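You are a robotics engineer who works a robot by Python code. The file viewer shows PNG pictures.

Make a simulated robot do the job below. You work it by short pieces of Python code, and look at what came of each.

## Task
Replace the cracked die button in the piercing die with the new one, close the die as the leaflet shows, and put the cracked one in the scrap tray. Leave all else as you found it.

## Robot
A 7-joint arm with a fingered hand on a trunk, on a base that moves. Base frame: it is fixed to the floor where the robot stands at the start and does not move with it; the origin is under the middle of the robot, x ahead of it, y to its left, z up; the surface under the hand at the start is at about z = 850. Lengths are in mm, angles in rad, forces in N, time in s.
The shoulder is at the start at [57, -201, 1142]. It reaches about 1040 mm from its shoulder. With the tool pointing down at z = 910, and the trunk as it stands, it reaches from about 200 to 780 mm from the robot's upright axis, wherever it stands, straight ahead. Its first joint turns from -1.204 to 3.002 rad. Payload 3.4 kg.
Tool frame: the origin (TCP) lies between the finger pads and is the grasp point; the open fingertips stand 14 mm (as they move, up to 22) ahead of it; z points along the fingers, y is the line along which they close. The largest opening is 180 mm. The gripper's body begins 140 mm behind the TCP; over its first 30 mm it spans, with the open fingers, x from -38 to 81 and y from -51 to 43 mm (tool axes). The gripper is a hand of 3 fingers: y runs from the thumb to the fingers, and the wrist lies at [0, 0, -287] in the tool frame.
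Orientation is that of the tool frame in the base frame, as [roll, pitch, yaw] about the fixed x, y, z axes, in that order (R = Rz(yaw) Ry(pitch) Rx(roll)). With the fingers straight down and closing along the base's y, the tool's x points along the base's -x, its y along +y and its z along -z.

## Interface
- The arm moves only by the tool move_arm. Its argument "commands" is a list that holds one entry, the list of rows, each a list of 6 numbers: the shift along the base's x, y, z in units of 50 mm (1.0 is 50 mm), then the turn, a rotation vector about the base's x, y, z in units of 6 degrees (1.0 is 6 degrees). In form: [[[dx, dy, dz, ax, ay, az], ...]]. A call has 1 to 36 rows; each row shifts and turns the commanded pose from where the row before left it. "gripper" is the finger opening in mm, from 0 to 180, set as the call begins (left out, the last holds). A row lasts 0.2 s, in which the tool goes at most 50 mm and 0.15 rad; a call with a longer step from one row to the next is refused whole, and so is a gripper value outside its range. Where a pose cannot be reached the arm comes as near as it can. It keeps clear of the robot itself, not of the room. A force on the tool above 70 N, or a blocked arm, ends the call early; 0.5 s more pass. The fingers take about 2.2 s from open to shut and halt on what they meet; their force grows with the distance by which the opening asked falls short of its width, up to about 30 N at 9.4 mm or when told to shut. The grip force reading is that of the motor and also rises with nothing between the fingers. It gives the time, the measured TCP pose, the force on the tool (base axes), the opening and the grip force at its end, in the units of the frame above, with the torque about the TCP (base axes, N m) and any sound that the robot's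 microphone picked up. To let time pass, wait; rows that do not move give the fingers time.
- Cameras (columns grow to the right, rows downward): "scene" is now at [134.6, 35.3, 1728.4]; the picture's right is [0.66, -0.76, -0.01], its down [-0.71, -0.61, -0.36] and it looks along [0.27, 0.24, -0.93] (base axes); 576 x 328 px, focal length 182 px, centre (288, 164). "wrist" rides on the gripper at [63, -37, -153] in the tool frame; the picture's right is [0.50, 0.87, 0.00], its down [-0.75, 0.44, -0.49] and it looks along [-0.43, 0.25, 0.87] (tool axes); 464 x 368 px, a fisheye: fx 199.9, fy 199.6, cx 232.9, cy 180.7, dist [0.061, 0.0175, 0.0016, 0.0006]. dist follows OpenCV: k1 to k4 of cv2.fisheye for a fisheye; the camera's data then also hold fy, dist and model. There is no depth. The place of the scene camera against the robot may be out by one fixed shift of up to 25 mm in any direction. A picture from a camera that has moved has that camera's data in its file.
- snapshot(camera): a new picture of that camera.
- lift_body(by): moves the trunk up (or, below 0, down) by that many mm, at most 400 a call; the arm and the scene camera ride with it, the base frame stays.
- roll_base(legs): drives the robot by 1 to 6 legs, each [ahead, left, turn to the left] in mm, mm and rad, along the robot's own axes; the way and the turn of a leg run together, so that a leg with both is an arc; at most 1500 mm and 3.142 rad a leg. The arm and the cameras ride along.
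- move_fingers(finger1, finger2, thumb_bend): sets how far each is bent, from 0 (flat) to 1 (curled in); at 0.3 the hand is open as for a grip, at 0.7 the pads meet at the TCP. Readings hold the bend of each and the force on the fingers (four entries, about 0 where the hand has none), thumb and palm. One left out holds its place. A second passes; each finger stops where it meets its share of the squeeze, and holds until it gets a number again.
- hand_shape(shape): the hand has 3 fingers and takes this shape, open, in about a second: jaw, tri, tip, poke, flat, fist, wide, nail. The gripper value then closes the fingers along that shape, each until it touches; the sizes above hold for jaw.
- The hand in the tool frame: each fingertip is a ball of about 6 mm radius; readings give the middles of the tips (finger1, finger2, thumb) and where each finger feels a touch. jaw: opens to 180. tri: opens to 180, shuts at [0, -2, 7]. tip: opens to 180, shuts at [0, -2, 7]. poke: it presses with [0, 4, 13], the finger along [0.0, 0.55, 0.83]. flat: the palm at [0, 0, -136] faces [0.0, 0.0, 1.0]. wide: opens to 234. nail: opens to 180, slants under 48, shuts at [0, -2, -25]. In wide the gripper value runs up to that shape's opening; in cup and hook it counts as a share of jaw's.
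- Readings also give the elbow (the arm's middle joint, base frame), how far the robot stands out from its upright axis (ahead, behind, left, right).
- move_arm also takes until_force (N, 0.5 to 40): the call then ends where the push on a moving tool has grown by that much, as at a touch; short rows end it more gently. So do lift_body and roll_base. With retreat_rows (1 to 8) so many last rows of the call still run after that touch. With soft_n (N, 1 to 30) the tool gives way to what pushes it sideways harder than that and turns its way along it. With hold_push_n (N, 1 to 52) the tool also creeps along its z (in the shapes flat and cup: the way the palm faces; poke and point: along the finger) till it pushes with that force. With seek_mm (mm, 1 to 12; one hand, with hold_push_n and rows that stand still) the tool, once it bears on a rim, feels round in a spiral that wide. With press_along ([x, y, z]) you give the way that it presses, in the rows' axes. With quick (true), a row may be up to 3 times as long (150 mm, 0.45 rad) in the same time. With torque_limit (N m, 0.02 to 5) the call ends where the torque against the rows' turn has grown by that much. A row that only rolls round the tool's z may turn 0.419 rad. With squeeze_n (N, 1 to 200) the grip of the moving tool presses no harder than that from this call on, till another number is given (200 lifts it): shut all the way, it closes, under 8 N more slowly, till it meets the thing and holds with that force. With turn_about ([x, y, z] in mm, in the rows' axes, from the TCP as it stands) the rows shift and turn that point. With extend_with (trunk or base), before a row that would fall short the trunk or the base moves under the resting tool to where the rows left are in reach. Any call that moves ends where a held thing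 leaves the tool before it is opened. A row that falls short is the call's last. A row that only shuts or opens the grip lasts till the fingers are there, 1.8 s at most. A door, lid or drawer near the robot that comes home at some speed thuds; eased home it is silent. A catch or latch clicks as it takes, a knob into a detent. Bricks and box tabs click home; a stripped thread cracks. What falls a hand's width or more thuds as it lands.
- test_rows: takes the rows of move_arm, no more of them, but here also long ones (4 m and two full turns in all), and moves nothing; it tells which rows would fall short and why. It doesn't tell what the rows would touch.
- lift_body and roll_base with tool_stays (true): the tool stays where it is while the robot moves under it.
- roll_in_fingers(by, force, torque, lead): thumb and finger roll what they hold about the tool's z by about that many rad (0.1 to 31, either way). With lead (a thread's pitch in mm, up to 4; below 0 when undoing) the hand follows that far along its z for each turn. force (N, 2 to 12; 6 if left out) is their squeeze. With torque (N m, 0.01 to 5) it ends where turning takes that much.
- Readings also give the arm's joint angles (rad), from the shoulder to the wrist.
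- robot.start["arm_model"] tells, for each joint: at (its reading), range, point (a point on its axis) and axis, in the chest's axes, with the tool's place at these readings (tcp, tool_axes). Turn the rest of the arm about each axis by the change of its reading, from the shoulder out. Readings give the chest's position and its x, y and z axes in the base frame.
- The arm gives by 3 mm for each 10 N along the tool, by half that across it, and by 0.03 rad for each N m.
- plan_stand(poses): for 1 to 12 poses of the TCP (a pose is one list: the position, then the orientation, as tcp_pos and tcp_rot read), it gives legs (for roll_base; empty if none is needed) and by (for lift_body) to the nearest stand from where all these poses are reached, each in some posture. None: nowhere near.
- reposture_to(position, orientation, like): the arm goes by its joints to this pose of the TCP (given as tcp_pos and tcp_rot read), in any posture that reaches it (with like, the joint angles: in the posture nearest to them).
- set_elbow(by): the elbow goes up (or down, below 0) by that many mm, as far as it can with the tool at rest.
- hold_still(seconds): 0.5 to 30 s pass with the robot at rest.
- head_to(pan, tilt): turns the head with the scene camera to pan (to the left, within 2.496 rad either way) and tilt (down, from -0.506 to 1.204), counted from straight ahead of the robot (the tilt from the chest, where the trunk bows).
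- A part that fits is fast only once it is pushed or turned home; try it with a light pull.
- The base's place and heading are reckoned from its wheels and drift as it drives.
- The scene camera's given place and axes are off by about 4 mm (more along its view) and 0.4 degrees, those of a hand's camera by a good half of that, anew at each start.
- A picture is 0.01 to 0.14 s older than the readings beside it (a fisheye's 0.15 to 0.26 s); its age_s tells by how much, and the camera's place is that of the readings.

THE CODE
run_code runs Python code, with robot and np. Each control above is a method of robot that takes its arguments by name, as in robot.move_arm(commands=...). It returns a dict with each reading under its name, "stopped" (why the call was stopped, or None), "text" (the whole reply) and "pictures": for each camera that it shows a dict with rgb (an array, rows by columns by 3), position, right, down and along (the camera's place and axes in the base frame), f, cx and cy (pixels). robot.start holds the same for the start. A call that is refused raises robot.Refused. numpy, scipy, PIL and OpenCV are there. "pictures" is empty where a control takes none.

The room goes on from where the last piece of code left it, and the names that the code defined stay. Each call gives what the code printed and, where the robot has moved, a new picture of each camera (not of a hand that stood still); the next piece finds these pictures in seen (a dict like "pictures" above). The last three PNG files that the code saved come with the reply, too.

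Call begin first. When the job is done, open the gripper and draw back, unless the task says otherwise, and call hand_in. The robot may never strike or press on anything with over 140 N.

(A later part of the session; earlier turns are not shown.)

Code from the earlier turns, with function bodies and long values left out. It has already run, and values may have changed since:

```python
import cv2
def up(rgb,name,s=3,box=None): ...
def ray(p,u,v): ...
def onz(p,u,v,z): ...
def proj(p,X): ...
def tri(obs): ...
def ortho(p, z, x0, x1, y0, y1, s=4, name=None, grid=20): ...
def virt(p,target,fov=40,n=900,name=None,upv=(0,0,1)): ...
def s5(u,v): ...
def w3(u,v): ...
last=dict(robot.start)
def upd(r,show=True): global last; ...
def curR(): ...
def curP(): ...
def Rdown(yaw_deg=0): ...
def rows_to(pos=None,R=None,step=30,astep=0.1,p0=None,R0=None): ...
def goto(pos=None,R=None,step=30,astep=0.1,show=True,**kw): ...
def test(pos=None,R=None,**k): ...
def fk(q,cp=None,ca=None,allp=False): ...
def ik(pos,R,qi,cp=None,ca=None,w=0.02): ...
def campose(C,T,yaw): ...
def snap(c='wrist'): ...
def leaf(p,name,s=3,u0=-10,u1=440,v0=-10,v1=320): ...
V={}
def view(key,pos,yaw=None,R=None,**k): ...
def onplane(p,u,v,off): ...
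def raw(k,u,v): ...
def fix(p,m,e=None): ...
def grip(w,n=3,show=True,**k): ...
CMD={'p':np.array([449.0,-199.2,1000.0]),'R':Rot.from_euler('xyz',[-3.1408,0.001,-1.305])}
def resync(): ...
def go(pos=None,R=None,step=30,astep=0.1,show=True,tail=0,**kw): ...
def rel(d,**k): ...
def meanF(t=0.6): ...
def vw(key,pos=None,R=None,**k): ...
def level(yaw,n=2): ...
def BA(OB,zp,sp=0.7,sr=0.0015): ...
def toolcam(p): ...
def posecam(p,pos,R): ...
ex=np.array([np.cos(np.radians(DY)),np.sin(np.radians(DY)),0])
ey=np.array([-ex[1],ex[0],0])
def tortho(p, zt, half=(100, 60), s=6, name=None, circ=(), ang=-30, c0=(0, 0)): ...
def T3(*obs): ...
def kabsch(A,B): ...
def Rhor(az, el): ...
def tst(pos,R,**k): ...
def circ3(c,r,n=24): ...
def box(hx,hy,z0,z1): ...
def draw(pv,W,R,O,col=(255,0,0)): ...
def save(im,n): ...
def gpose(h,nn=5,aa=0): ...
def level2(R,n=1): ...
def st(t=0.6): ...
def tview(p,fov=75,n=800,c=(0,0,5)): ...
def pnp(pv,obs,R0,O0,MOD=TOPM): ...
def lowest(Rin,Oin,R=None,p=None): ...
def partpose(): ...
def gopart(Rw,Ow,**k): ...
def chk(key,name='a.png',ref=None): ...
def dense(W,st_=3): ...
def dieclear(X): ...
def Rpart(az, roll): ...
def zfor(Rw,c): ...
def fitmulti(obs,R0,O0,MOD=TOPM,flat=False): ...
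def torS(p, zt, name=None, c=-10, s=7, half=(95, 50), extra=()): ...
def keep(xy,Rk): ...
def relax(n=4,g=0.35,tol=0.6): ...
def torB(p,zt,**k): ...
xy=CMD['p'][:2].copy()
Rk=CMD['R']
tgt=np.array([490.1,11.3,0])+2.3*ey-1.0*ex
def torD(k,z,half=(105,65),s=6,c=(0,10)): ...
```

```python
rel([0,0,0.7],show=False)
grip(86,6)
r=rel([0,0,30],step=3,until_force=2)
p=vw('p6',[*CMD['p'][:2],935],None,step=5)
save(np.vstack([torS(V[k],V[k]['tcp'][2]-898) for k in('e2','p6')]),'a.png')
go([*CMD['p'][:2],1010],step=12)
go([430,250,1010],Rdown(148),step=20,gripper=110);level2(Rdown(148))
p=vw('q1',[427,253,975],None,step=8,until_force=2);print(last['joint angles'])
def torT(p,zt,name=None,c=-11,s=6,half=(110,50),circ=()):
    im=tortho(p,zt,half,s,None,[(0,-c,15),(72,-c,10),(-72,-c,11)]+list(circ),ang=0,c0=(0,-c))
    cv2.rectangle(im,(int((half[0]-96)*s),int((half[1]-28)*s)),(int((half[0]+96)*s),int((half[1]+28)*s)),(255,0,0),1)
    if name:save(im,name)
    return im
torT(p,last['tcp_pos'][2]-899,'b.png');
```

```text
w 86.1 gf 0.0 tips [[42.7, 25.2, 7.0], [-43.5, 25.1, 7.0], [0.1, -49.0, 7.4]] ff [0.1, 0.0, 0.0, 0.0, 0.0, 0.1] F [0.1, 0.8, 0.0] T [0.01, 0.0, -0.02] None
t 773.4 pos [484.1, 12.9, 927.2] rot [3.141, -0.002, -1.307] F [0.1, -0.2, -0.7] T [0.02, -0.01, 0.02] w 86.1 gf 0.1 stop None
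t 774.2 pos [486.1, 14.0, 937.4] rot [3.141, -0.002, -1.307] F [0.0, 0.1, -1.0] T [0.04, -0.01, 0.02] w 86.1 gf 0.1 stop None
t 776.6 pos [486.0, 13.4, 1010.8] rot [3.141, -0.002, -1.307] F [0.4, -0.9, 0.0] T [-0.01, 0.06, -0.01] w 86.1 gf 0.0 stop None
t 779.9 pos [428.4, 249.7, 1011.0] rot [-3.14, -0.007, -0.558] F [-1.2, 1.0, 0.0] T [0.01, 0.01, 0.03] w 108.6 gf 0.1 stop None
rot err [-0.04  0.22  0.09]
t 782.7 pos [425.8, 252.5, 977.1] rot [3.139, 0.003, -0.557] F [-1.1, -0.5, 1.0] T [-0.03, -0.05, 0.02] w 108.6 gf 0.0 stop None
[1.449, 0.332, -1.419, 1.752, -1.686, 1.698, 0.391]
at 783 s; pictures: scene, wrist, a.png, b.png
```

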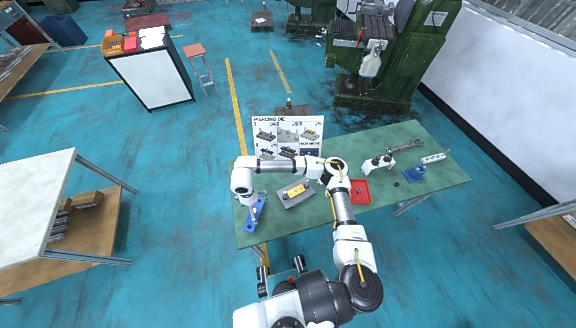

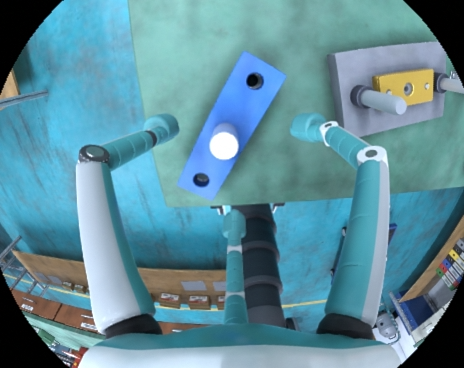

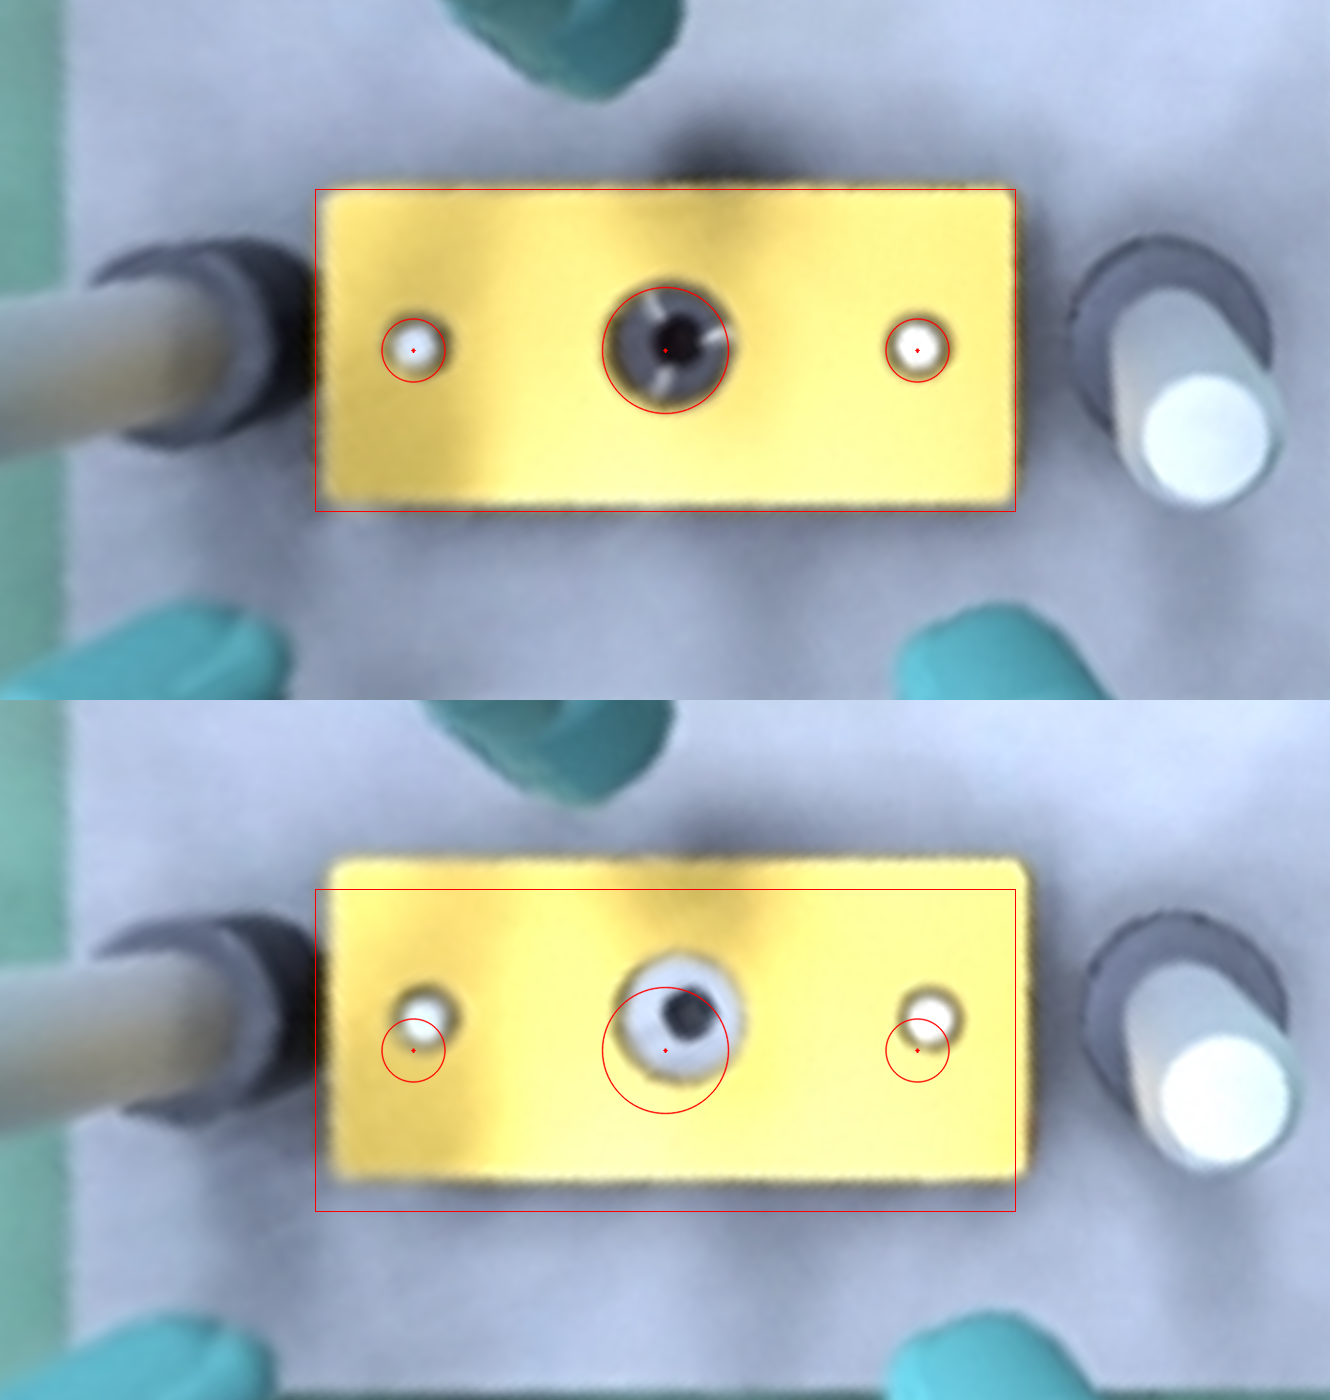

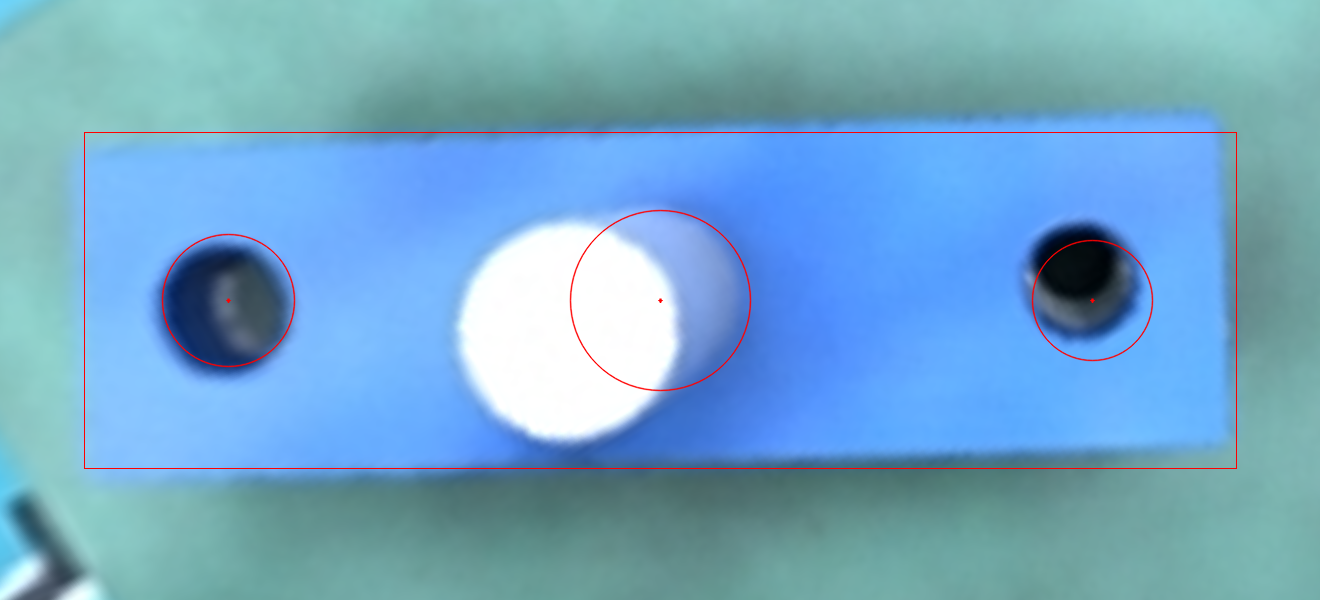

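```python
Rt=Rdown(150.05);tx=Rt.apply([1.,0,0]);tu=Rt.apply([0,-1.,0])
go(CMD['p']-1.2*tx+0.2*tu,Rt,show=False,tail=1,gripper=98)
print(last['fingertips'])
go([*CMD['p'][:2],920],step=5,until_force=2)
r=go([*CMD['p'][:2],893.3],step=2,until_force=1.5)
p=vw('q2');torT(p,-4.5,'a.png');
```

```text
[[46.6, 26.8, 6.0], [-47.9, 27.4, 6.9], [0.1, -54.9, 7.4]]
t 786.8 pos [425.2, 255.2, 921.5] rot [3.138, 0.005, -0.529] F [0.7, 0.0, 0.2] T [0.01, 0.0, 0.01] w 96.9 gf 0.2 stop None
t 790.1 pos [425.2, 253.5, 894.3] rot [3.139, 0.006, -0.526] F [1.3, 0.4, 0.2] T [0.0, 0.02, -0.01] w 96.9 gf 0.1 stop None
t 790.3 pos [425.2, 253.3, 894.2] rot [3.14, 0.006, -0.53] F [0.7, -0.3, 0.5] T [-0.02, 0.03, 0.01] w 96.9 gf 0.0 stop None
at 791 s; pictures: scene, wrist, a.png
```

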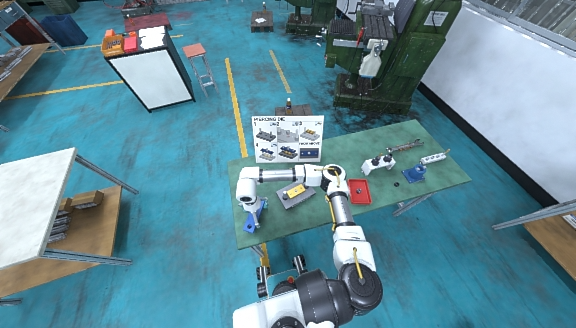

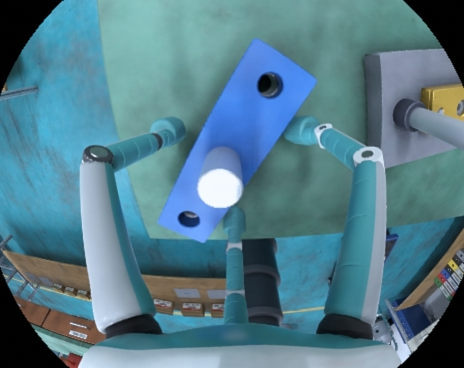

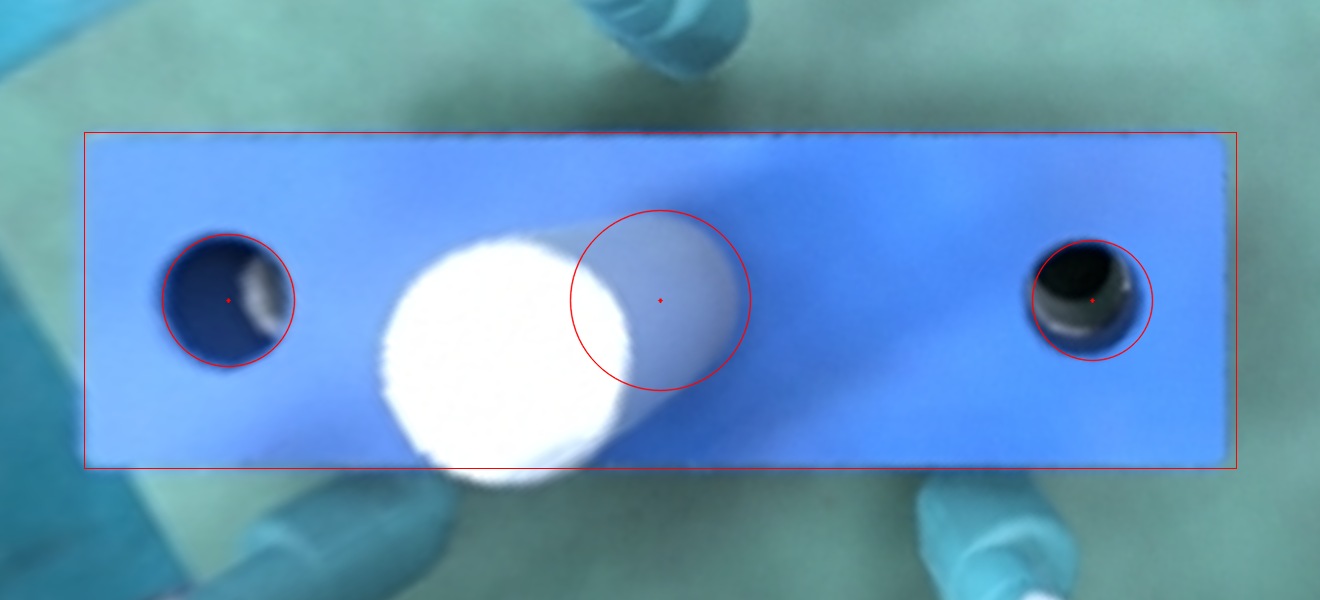

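```python
rel(-0.8*tx-0.8*tu,show=False,tail=1)
grip(84,3)
for sq in (4,8,12):
    grip(0,10,squeeze_n=sq,show=False);st();print(relax(3))
vw('q3',show=False)
for i in range(4):
    r=rel([0,0,2.2],step=1,show=False);st()
    if r['stopped']:break
vw('q4',show=False)
st(12)
vw('q5',show=False)
save(np.vstack([torT(V[k],-4.5,half=(110,42)) for k in('q3','q4','q5')]),'a.png')
```

```text
w 83.2 gf 0.0 tips [[41.3, 23.9, 6.6], [-41.8, 23.1, 7.1], [0.2, -47.8, 7.6]] ff [0.1, 0.1, 0.1, 0.1, 0.1, 0.0] F [0.4, 0.2, -0.1] T [0.01, 0.0, -0.02] None
F [-1.25 -1.27 -0.03] T [0.01, 0.03, 0.02] ff [2.4, 4.1, 0.1, 0.0, 4.2, 0.0] tips [[31.8, 20.1, 7.2], [-29.7, 19.7, 7.0], [0.1, -44.3, 7.0]] touch [[31.5, 15.8, 7.0], [-28.7, 16.0, 7.4], [-0.4, -40.1, 7.4]] bend [0.56, 0.57, 0.53] None
[-1.58 -0.05 -0.11]
F [-0.35 -1.88  0.12] T [-0.06, 0.06, -0.04] ff [4.7, 6.9, 0.0, 0.0, 10.0, 0.0] tips [[32.2, 18.2, 8.0], [-27.5, 18.2, 6.8], [0.3, -45.3, 7.4]] touch [[31.9, 14.0, 6.6], [-28.0, 14.0, 7.4], [0.1, -41.7, 7.4]] bend [0.56, 0.58, 0.52] None
[-0.68  0.    0.06]
F [-1.18 -0.84 -0.02] T [-0.04, 0.03, 0.01] ff [7.5, 9.6, 0.0, 0.0, 15.4, 0.0] tips [[30.7, 17.0, 6.7], [-26.3, 17.2, 6.4], [-0.1, -45.6, 6.4]] touch [[31.1, 12.6, 7.2], [-26.3, 13.2, 6.8], [-0.1, -42.9, 7.2]] bend [0.57, 0.59, 0.52] None
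[-0.04 -0.3  -0.01]
F [ 0.19 -0.06 -4.56] T [-0.13, 0.1, 0.0] ff [6.5, 9.3, 0.0, 0.0, 15.7, 0.0] tips [[31.5, 16.2, 6.9], [-26.3, 16.3, 6.9], [-0.4, -46.8, 7.1]] touch [[32.7, 12.6, 7.0], [-25.8, 12.9, 7.1], [0.4, -43.8, 7.2]] bend [0.57, 0.59, 0.51] None
F [-0.01  0.12 -8.38] T [-0.06, 0.09, -0.03] ff [6.5, 9.2, 0.0, 0.0, 15.7, 0.0] tips [[31.5, 16.2, 6.9], [-26.3, 16.3, 6.9], [-0.4, -46.8, 7.1]] touch [[30.6, 11.9, 6.5], [-26.9, 12.0, 7.0], [-0.3, -44.0, 6.2]] bend [0.57, 0.59, 0.51] None
F [ 0.04 -0.18 -8.41] T [-0.07, 0.07, 0.01] ff [6.4, 9.4, 0.1, 0.0, 15.8, 0.0] tips [[31.5, 16.2, 6.9], [-26.3, 16.3, 6.9], [-0.4, -46.8, 7.1]] touch [[31.4, 12.4, 7.6], [-25.3, 12.1, 7.3], [0.0, -44.5, 6.8]] bend [0.57, 0.59, 0.51] None
F [ 0.    0.37 -8.59] T [-0.09, 0.12, -0.01] ff [6.5, 9.0, 0.0, 0.0, 15.6, 0.0] tips [[31.5, 16.2, 7.3], [-26.3, 16.3, 6.9], [-0.4, -46.8, 7.1]] touch [[30.9, 12.6, 6.5], [-26.1, 11.5, 6.8], [-0.5, -44.1, 7.2]] bend [0.57, 0.59, 0.51] None
F [-0.12  0.02 -8.34] T [-0.1, 0.06, 0.01] ff [6.6, 8.7, 0.0, 0.1, 15.4, 0.0] tips [[31.5, 16.2, 7.3], [-26.3, 16.3, 6.9], [-0.4, -46.8, 7.1]] touch [[31.0, 12.0, 6.5], [-26.0, 12.2, 7.3], [-1.0, -44.0, 7.0]] bend [0.57, 0.59, 0.51] None
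at 831 s; pictures: scene, wrist, a.png
```

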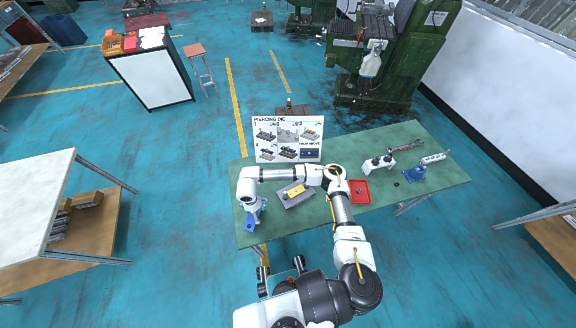

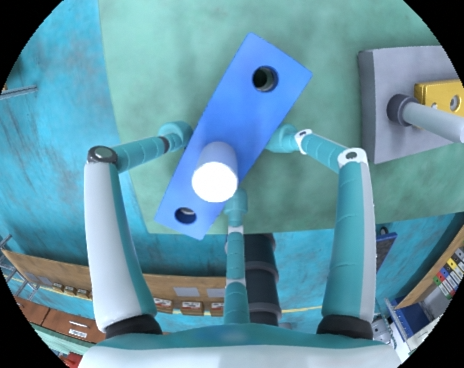

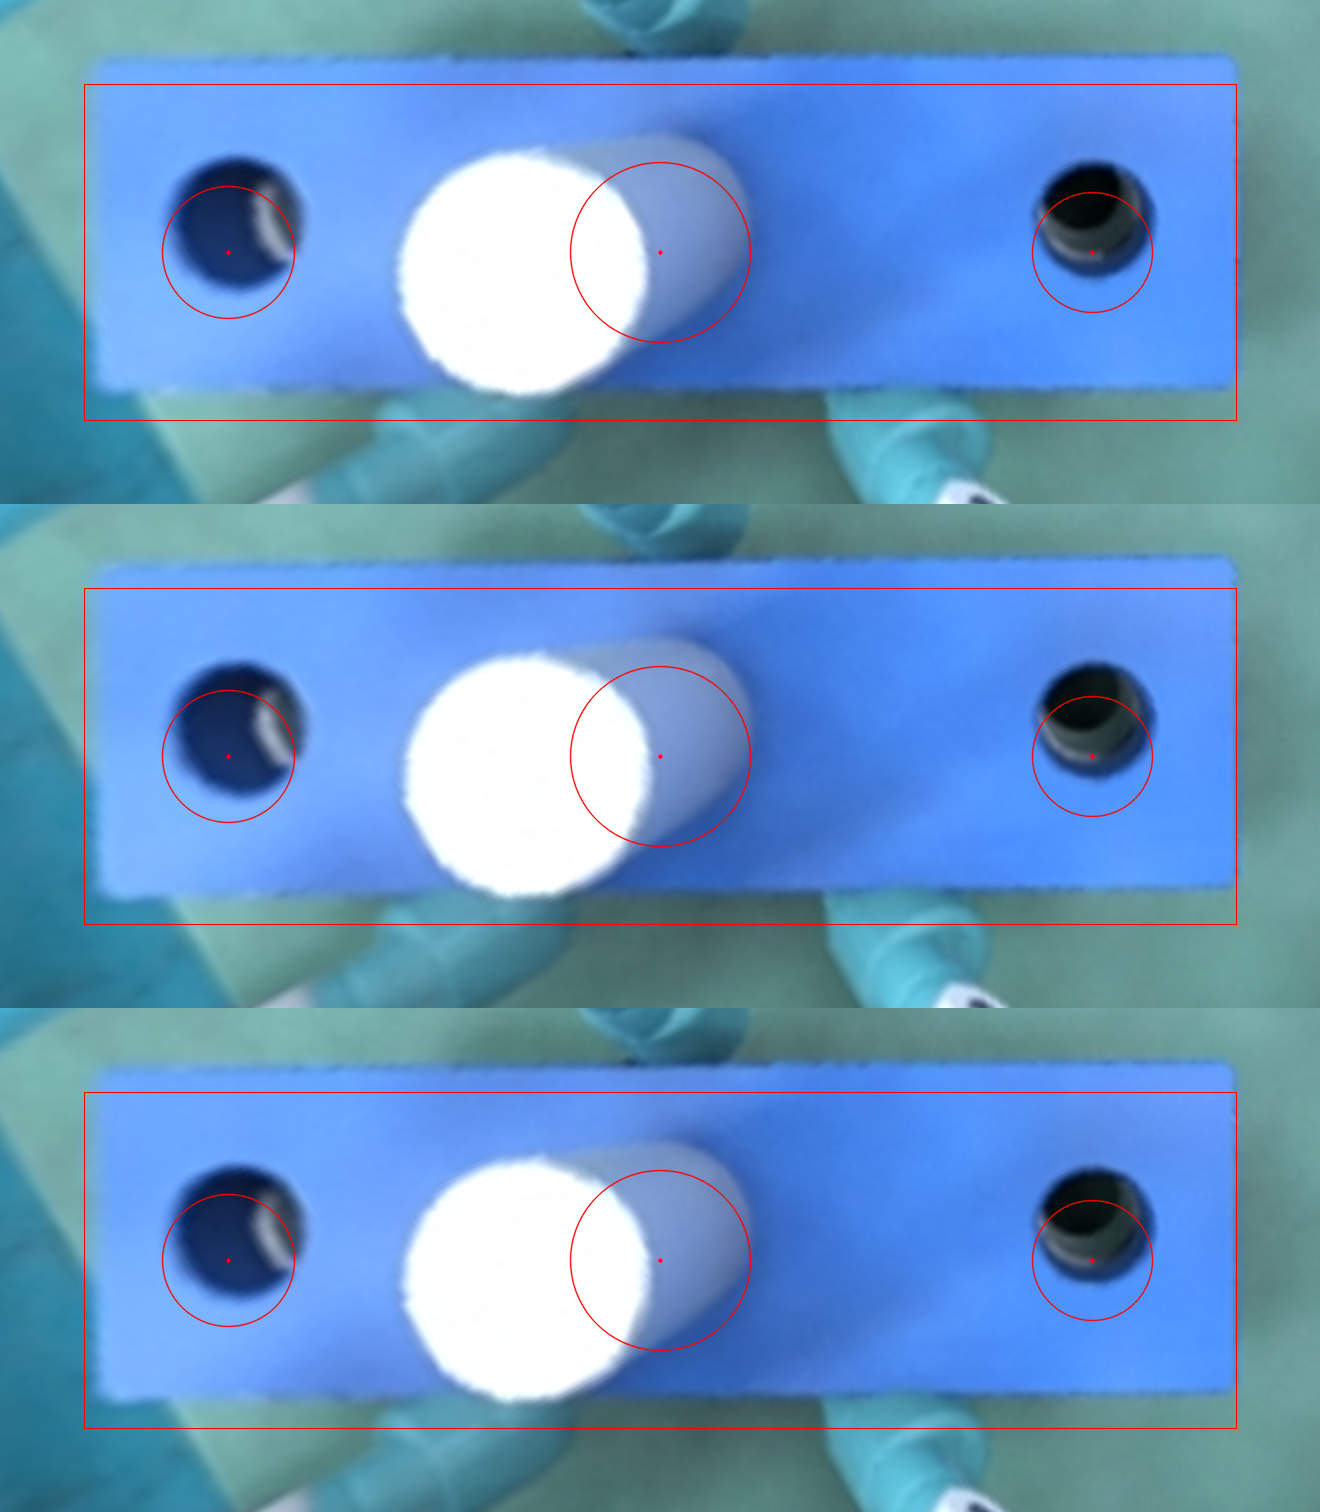

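```python
CMD['p']=curP()
Rt=Rdown(104.6)
Dr=np.array([500.8,14.6,0]);Tt=Dr-16*ex+0.4*ey
r=go([*(Tt+235*ey)[:2],903],Rt,step=3,astep=0.03);st()
level2(Rt)
vw('q6',show=False)
ok=not r['stopped'] and min(last['finger forces'][i] for i in(0,1,4))>5
save(np.vstack([torT(V[k],-3,c=-16,half=(110,42)) for k in('q5','q6')]),'a.png')
```

```text
t 837.0 pos [423.0, 237.9, 906.3] rot [3.137, 0.003, -1.314] F [-0.3, -0.4, -8.1] T [-0.04, 0.15, -0.01] w 68.5 gf 11.9 stop None
F [ 0.17  0.11 -8.18] T [-0.03, 0.13, -0.02] ff [6.6, 8.7, 0.0, 0.0, 15.5, 0.0] tips [[31.7, 15.6, 6.0], [-26.3, 16.3, 6.9], [-0.4, -46.8, 7.1]] touch [[30.7, 11.5, 6.2], [-25.8, 11.4, 5.9], [0.7, -43.7, 6.4]] bend [0.57, 0.59, 0.51] None
rot err [0.1  0.3  0.11]
at 839 s; pictures: scene, wrist, a.png
```

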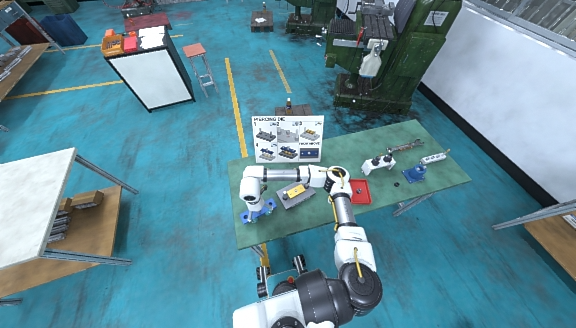

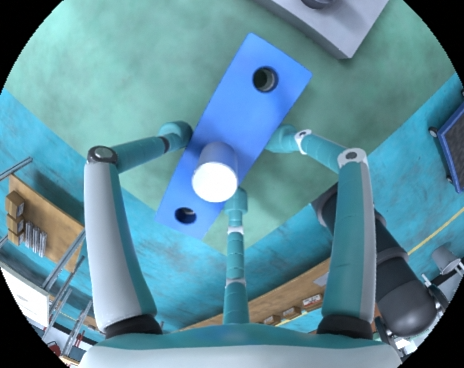

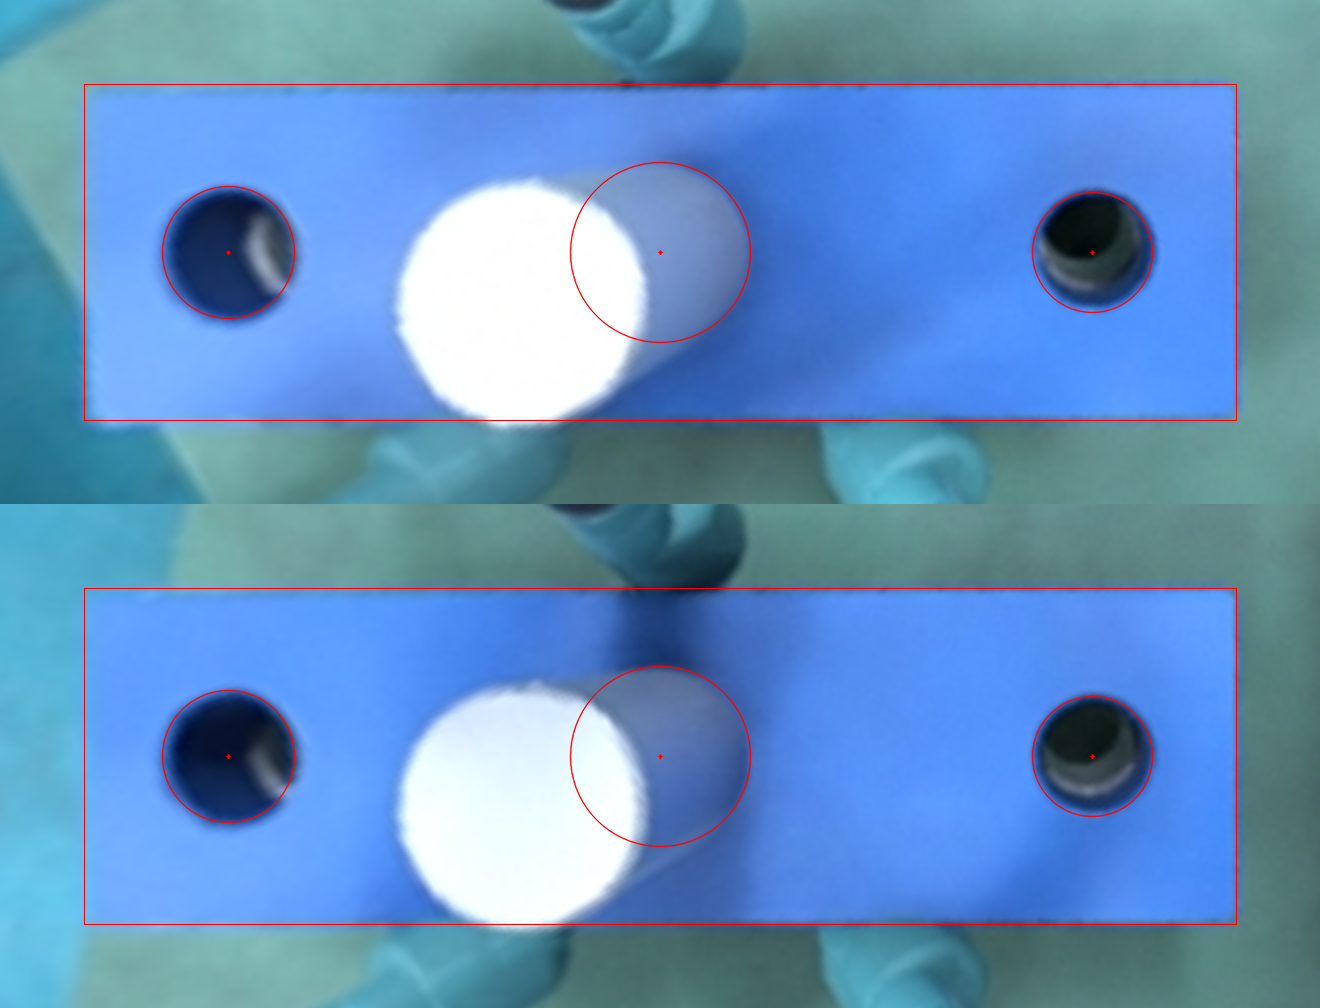

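```python
r=go([*CMD['p'][:2],1016],step=4);st()
if not r['stopped'] and last['force'][2]<-6:
    r=go([*(Tt+120*ey)[:2],1016],step=4,until_force=3)
    if not r['stopped']: r=go([*Tt[:2],1016],step=4,until_force=3)
st()
p=vw('q7');print(last['joint angles'])
def torBase(p,c=(0,16),s=5,zb=880):
    half=(125,85)
    im=tortho(p,p['tcp'][2]-zb,half,s,None,[(c[0],c[1],9)],ang=0,c0=c)
    cv2.rectangle(im,(int((half[0]-100)*s),int((half[1]-60)*s)),(int((half[0]+100)*s),int((half[1]+60)*s)),(255,0,0),1);return im
save(np.vstack([torBase(V['p6'],(2.2,14.4)),torBase(p,(0.4,16))]),'a.png')
torT(p,-3,'b.png',c=-16,half=(110,42));
```

```text
t 845.6 pos [423.0, 237.9, 1019.2] rot [3.141, 0.0, -1.316] F [-0.4, -0.4, -8.5] T [-0.04, 0.15, -0.03] w 68.4 gf 11.7 stop None
F [-0.24 -0.12 -8.33] T [-0.03, 0.13, -0.01] ff [6.8, 8.6, 0.0, 0.0, 15.2, 0.1] tips [[31.7, 15.6, 6.0], [-26.3, 16.3, 6.9], [-0.4, -46.8, 7.1]] touch [[31.3, 12.0, 6.0], [-26.1, 11.7, 6.7], [-0.2, -44.6, 5.8]] bend [0.58, 0.59, 0.51] None
t 852.5 pos [452.1, 128.3, 1019.7] rot [3.141, 0.0, -1.316] F [0.8, -0.5, -7.6] T [-0.02, 0.12, 0.01] w 67.0 gf 11.9 stop None
t 859.2 pos [483.7, 12.5, 1019.3] rot [3.141, 0.0, -1.316] F [0.1, -0.2, -8.7] T [-0.04, 0.13, 0.02] w 67.0 gf 12.1 stop None
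F [-0.08 -0.06 -8.68] T [-0.04, 0.09, -0.04] ff [7.0, 8.9, 0.1, 0.1, 15.7, 0.0] tips [[31.0, 15.7, 7.3], [-26.3, 16.3, 6.9], [-0.4, -46.8, 7.1]] touch [[31.1, 12.2, 7.3], [-26.6, 12.3, 6.6], [0.3, -43.1, 6.9]] bend [0.58, 0.59, 0.51] None
t 860.0 pos [483.6, 12.3, 1019.1] rot [3.141, 0.0, -1.316] F [0.1, -0.4, -9.6] T [-0.07, 0.15, 0.01] w 67.0 gf 11.6 stop None
[1.494, 0.888, -1.339, 1.822, -1.6, 1.738, 0.667]
at 861 s; pictures: scene, wrist, a.png, b.png
```

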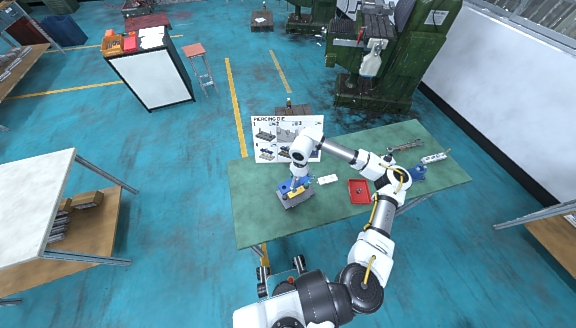

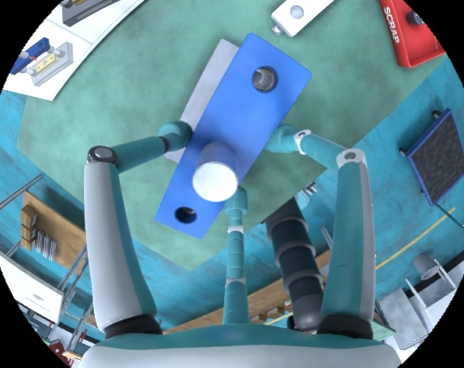

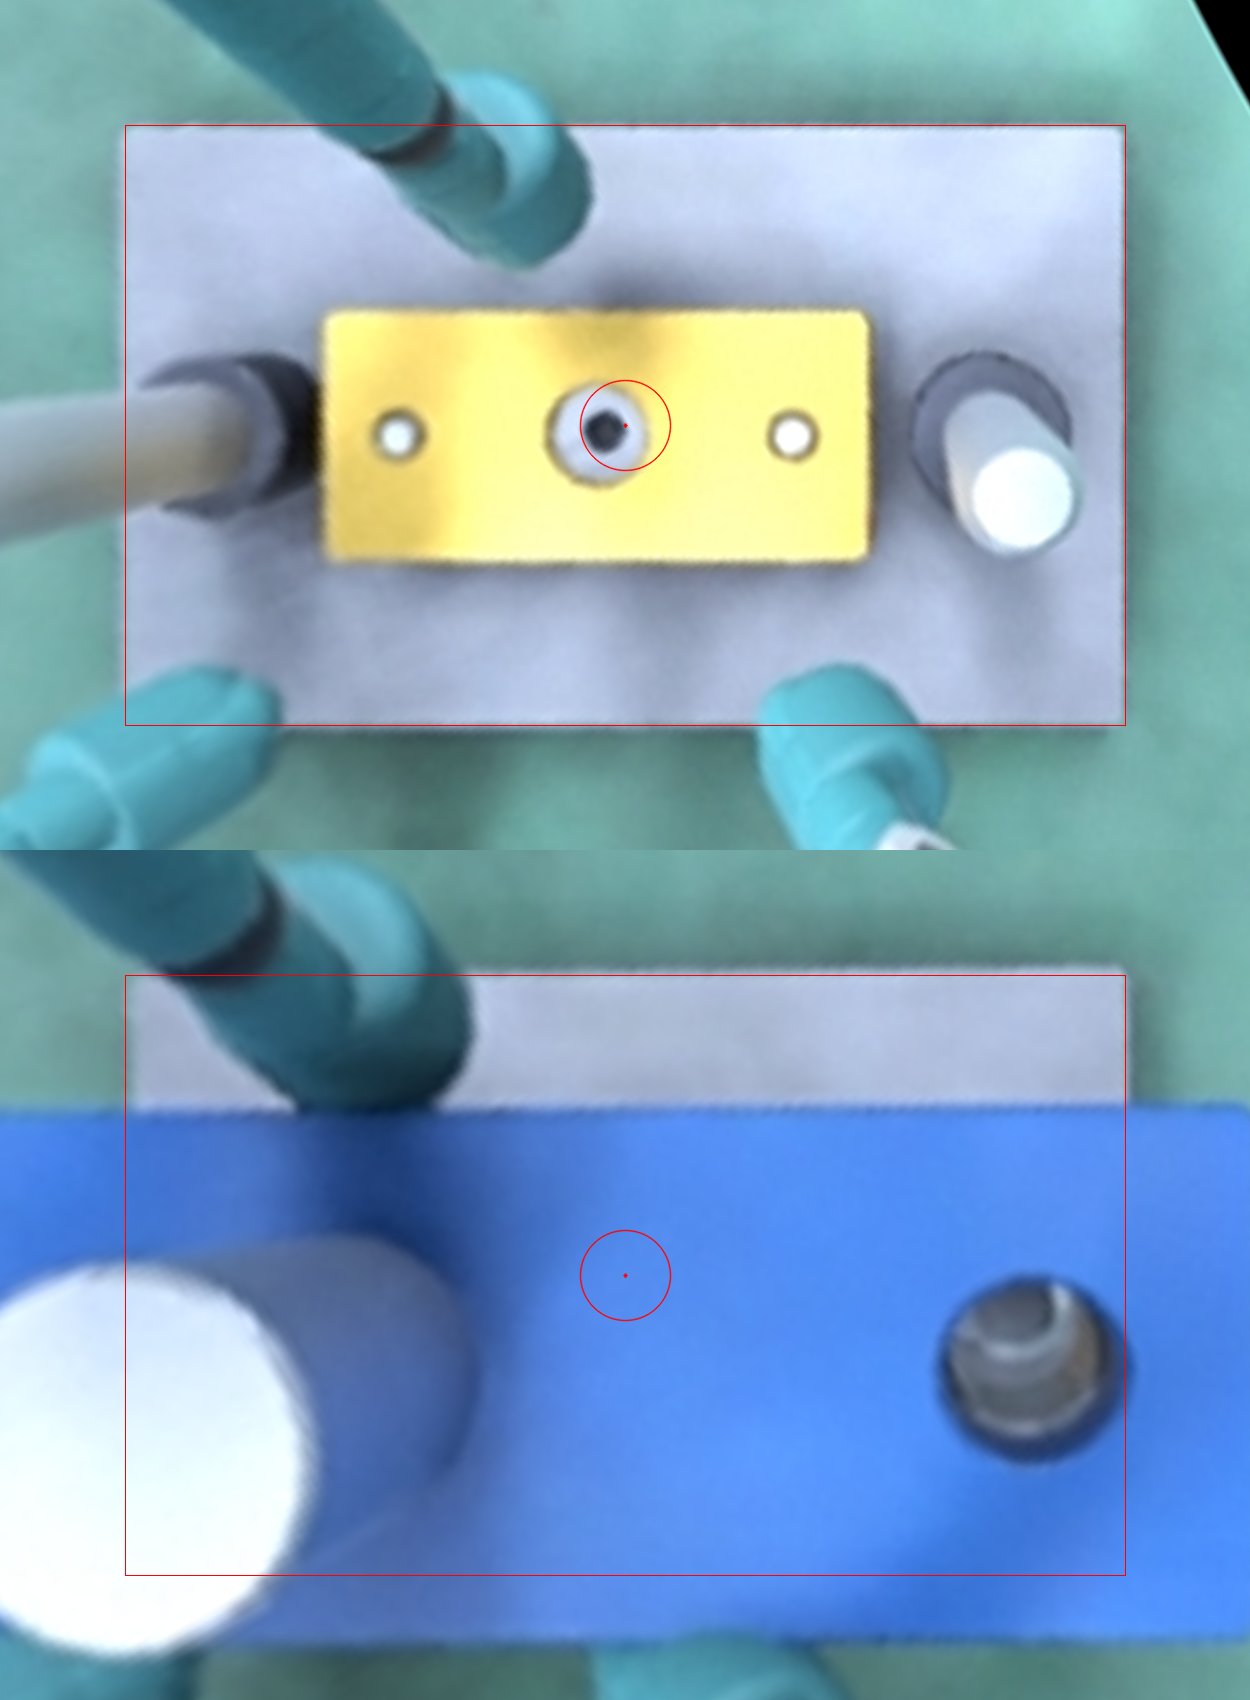

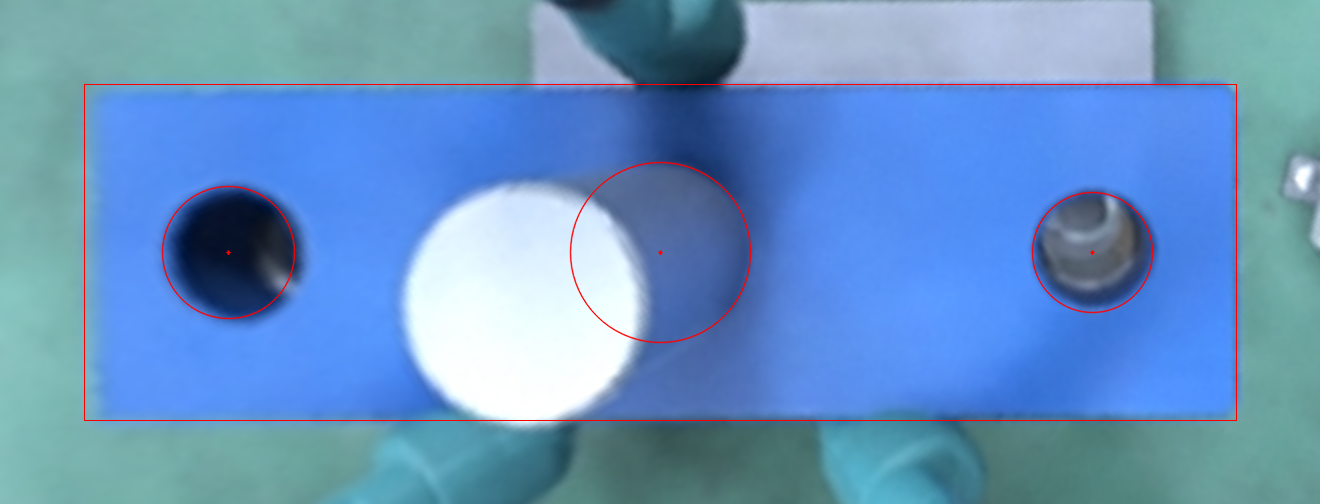

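```python
rel(1.3*ex-0.7*ey,show=False)
rel([0,0,-8],step=2,show=False)
def down(n,dz=2.0,stopF=-4.0):
    for i in range(n):
        r=rel([0,0,-dz],step=dz/2,show=False);F=meanF();print(round(CMD['p'][2],1),last['tcp_pos'],F,last['torque'],[last['finger forces'][j] for j in(0,1,4)],r['stopped'])
        if F[2]>stopF or r['stopped']:return False
        if np.hypot(F[0],F[1])>1.0: relax(2,g=0.3,tol=0.8)
    return True
down(11)
p=vw('q8',show=False)
torT(p,-3,'b.png',c=-16,half=(110,42));
```

```text
1006.0 [483.4, 12.4, 1008.5] [ 0.11 -0.07 -8.05] [-0.03, 0.18, 0.0] [6.8, 8.8, 15.7] None
1004.0 [485.1, 12.6, 1004.5] [-0.12 -0.21 -8.16] [-0.06, 0.14, -0.01] [6.9, 8.8, 15.6] None
1002.0 [484.2, 12.8, 1004.2] [-0.01 -0.16 -8.06] [-0.04, 0.17, 0.0] [6.8, 8.8, 15.8] None
1000.0 [483.8, 12.1, 1001.9] [-0.46  0.17 -8.17] [-0.03, 0.14, -0.01] [6.9, 8.8, 15.8] None
998.0 [483.6, 12.1, 999.1] [-0.21  0.15 -8.28] [-0.04, 0.14, -0.03] [6.9, 8.8, 15.7] None
996.0 [482.5, 11.0, 998.3] [ 0.04 -0.1  -8.29] [-0.03, 0.13, 0.0] [6.8, 9.2, 15.6] None
994.0 [484.3, 11.6, 996.1] [-0.23 -2.46 -7.52] [-0.08, 0.14, -0.02] [6.8, 9.3, 15.5] None
992.0 [483.1, 11.4, 994.7] [ 0.65  0.03 -8.  ] [-0.07, 0.1, 0.0] [6.5, 8.8, 15.8] None
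990.0 [483.9, 12.3, 991.6] [ 0.72 -1.32 -7.55] [-0.07, 0.11, 0.02] [6.7, 9.2, 15.9] None
988.0 [484.8, 10.5, 990.1] [-0.71 -0.05 -8.6 ] [-0.02, 0.15, 0.03] [7.0, 9.2, 15.6] None
986.0 [485.1, 11.0, 989.1] [-0.06  0.25 -8.38] [-0.01, 0.12, 0.04] [6.9, 9.0, 15.7] None
at 883 s; pictures: scene, wrist, b.png
```

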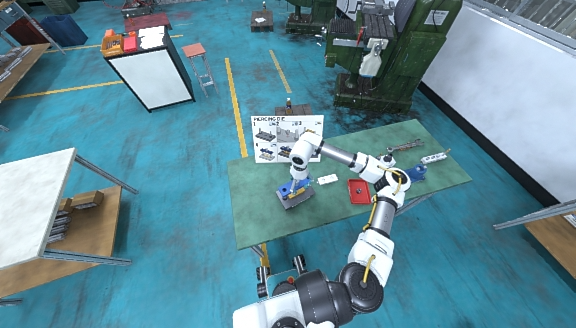

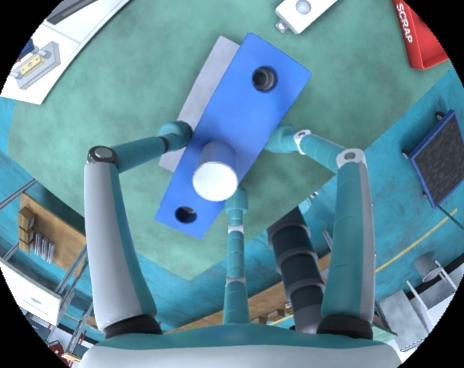

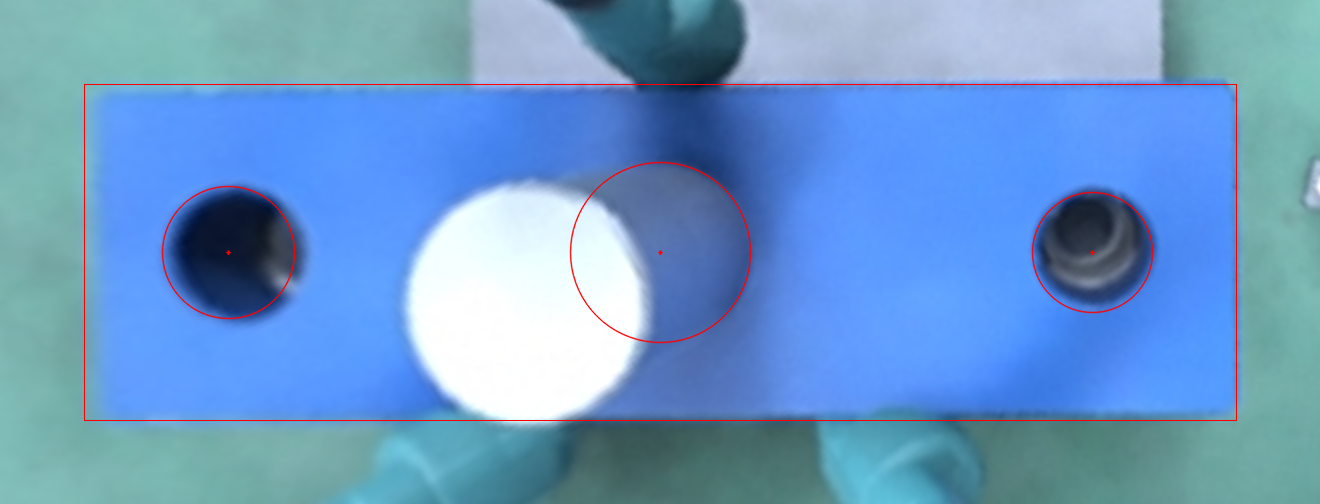

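```python
down(25,2.0,stopF=-2.0)
p=vw('q9',show=False)
torT(p,-3,'b.png',c=-16,half=(110,42));
```

```text
984.0 [483.3, 11.1, 986.6] [ 0.06  0.11 -8.18] [0.01, 0.1, -0.01] [6.9, 8.9, 15.9] None
982.0 [484.4, 11.2, 984.3] [ 0.35 -0.5  -8.29] [-0.03, 0.09, 0.04] [6.7, 8.8, 16.0] None
980.0 [484.5, 11.4, 980.8] [-0.09  0.06 -8.49] [-0.05, 0.14, 0.0] [6.8, 9.0, 15.7] None
978.0 [483.4, 11.0, 981.1] [ 0.72  0.97 -7.84] [-0.02, 0.12, 0.06] [6.7, 8.8, 16.2] None
976.0 [483.1, 11.5, 977.6] [ 0.21  0.07 -8.38] [-0.04, 0.13, 0.02] [6.9, 8.9, 16.0] None
974.0 [484.5, 11.2, 975.3] [-1.3  -0.5  -8.58] [-0.02, 0.17, -0.01] [7.3, 9.5, 15.2] None
972.0 [484.4, 11.6, 974.3] [-0.68  0.27 -8.13] [-0.04, 0.18, 0.01] [7.1, 9.3, 15.5] None
970.0 [484.0, 11.4, 970.6] [ 0.86  0.63 -8.25] [-0.02, 0.12, 0.05] [6.7, 8.6, 16.2] None
968.0 [483.6, 11.7, 970.4] [-0.31  0.11 -8.19] [-0.04, 0.19, 0.03] [7.0, 9.0, 15.7] None
966.0 [484.8, 10.8, 968.4] [ 0.62  2.19 -7.27] [-0.02, 0.09, 0.01] [6.7, 8.3, 16.4] None
964.0 [483.5, 10.5, 964.1] [-0.24  0.15 -8.39] [-0.02, 0.16, 0.02] [7.2, 8.8, 15.7] None
962.0 [484.1, 12.0, 964.4] [ 0.47 -1.15 -8.65] [-0.06, 0.15, -0.02] [7.0, 9.0, 15.8] None
960.0 [483.6, 12.2, 962.6] [ 0.59 -0.5  -8.43] [-0.03, 0.13, 0.01] [6.8, 9.0, 16.1] None
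958.0 [483.3, 11.3, 960.9] [ 1.76  0.71 -7.49] [-0.04, 0.08, 0.02] [6.4, 8.5, 16.7] None
956.0 [484.5, 11.1, 957.3] [-0.54  0.23 -7.88] [0.01, 0.16, 0.07] [7.0, 9.3, 15.4] None
954.0 [484.3, 11.5, 955.8] [-0.45 -0.33 -8.34] [-0.05, 0.15, 0.02] [6.9, 8.9, 15.6] None
952.0 [485.3, 11.5, 955.9] [-1.37 -0.05 -8.25] [-0.01, 0.2, 0.03] [7.0, 9.5, 15.0] None
950.0 [484.9, 10.9, 952.5] [ 0.25 -0.24 -8.28] [-0.06, 0.12, 0.01] [6.7, 8.9, 16.0] None
948.0 [484.5, 11.6, 949.9] [ 0.89 -0.64 -8.12] [-0.09, 0.06, 0.0] [6.6, 8.9, 16.3] None
946.0 [485.0, 9.2, 950.0] [-1.77  2.7  -7.52] [0.03, 0.15, 0.1] [6.9, 9.0, 15.6] None
944.0 [483.2, 12.1, 946.3] [ 0.4   0.32 -8.37] [-0.02, 0.14, 0.03] [7.0, 9.0, 15.6] None
942.0 [484.9, 11.7, 946.0] [-1.11 -1.1  -7.5 ] [0.0, 0.15, 0.04] [6.9, 9.6, 15.2] None
940.0 [484.1, 11.1, 945.0] [-1.03  1.39 -3.52] [0.01, 0.05, 0.08] [7.1, 9.1, 15.8] None
938.0 [484.2, 12.2, 943.9] [ 0.69 -1.77  1.8 ] [-0.03, -0.03, -0.05] [6.6, 9.6, 16.9] None
at 936 s; pictures: scene, wrist, b.png
```

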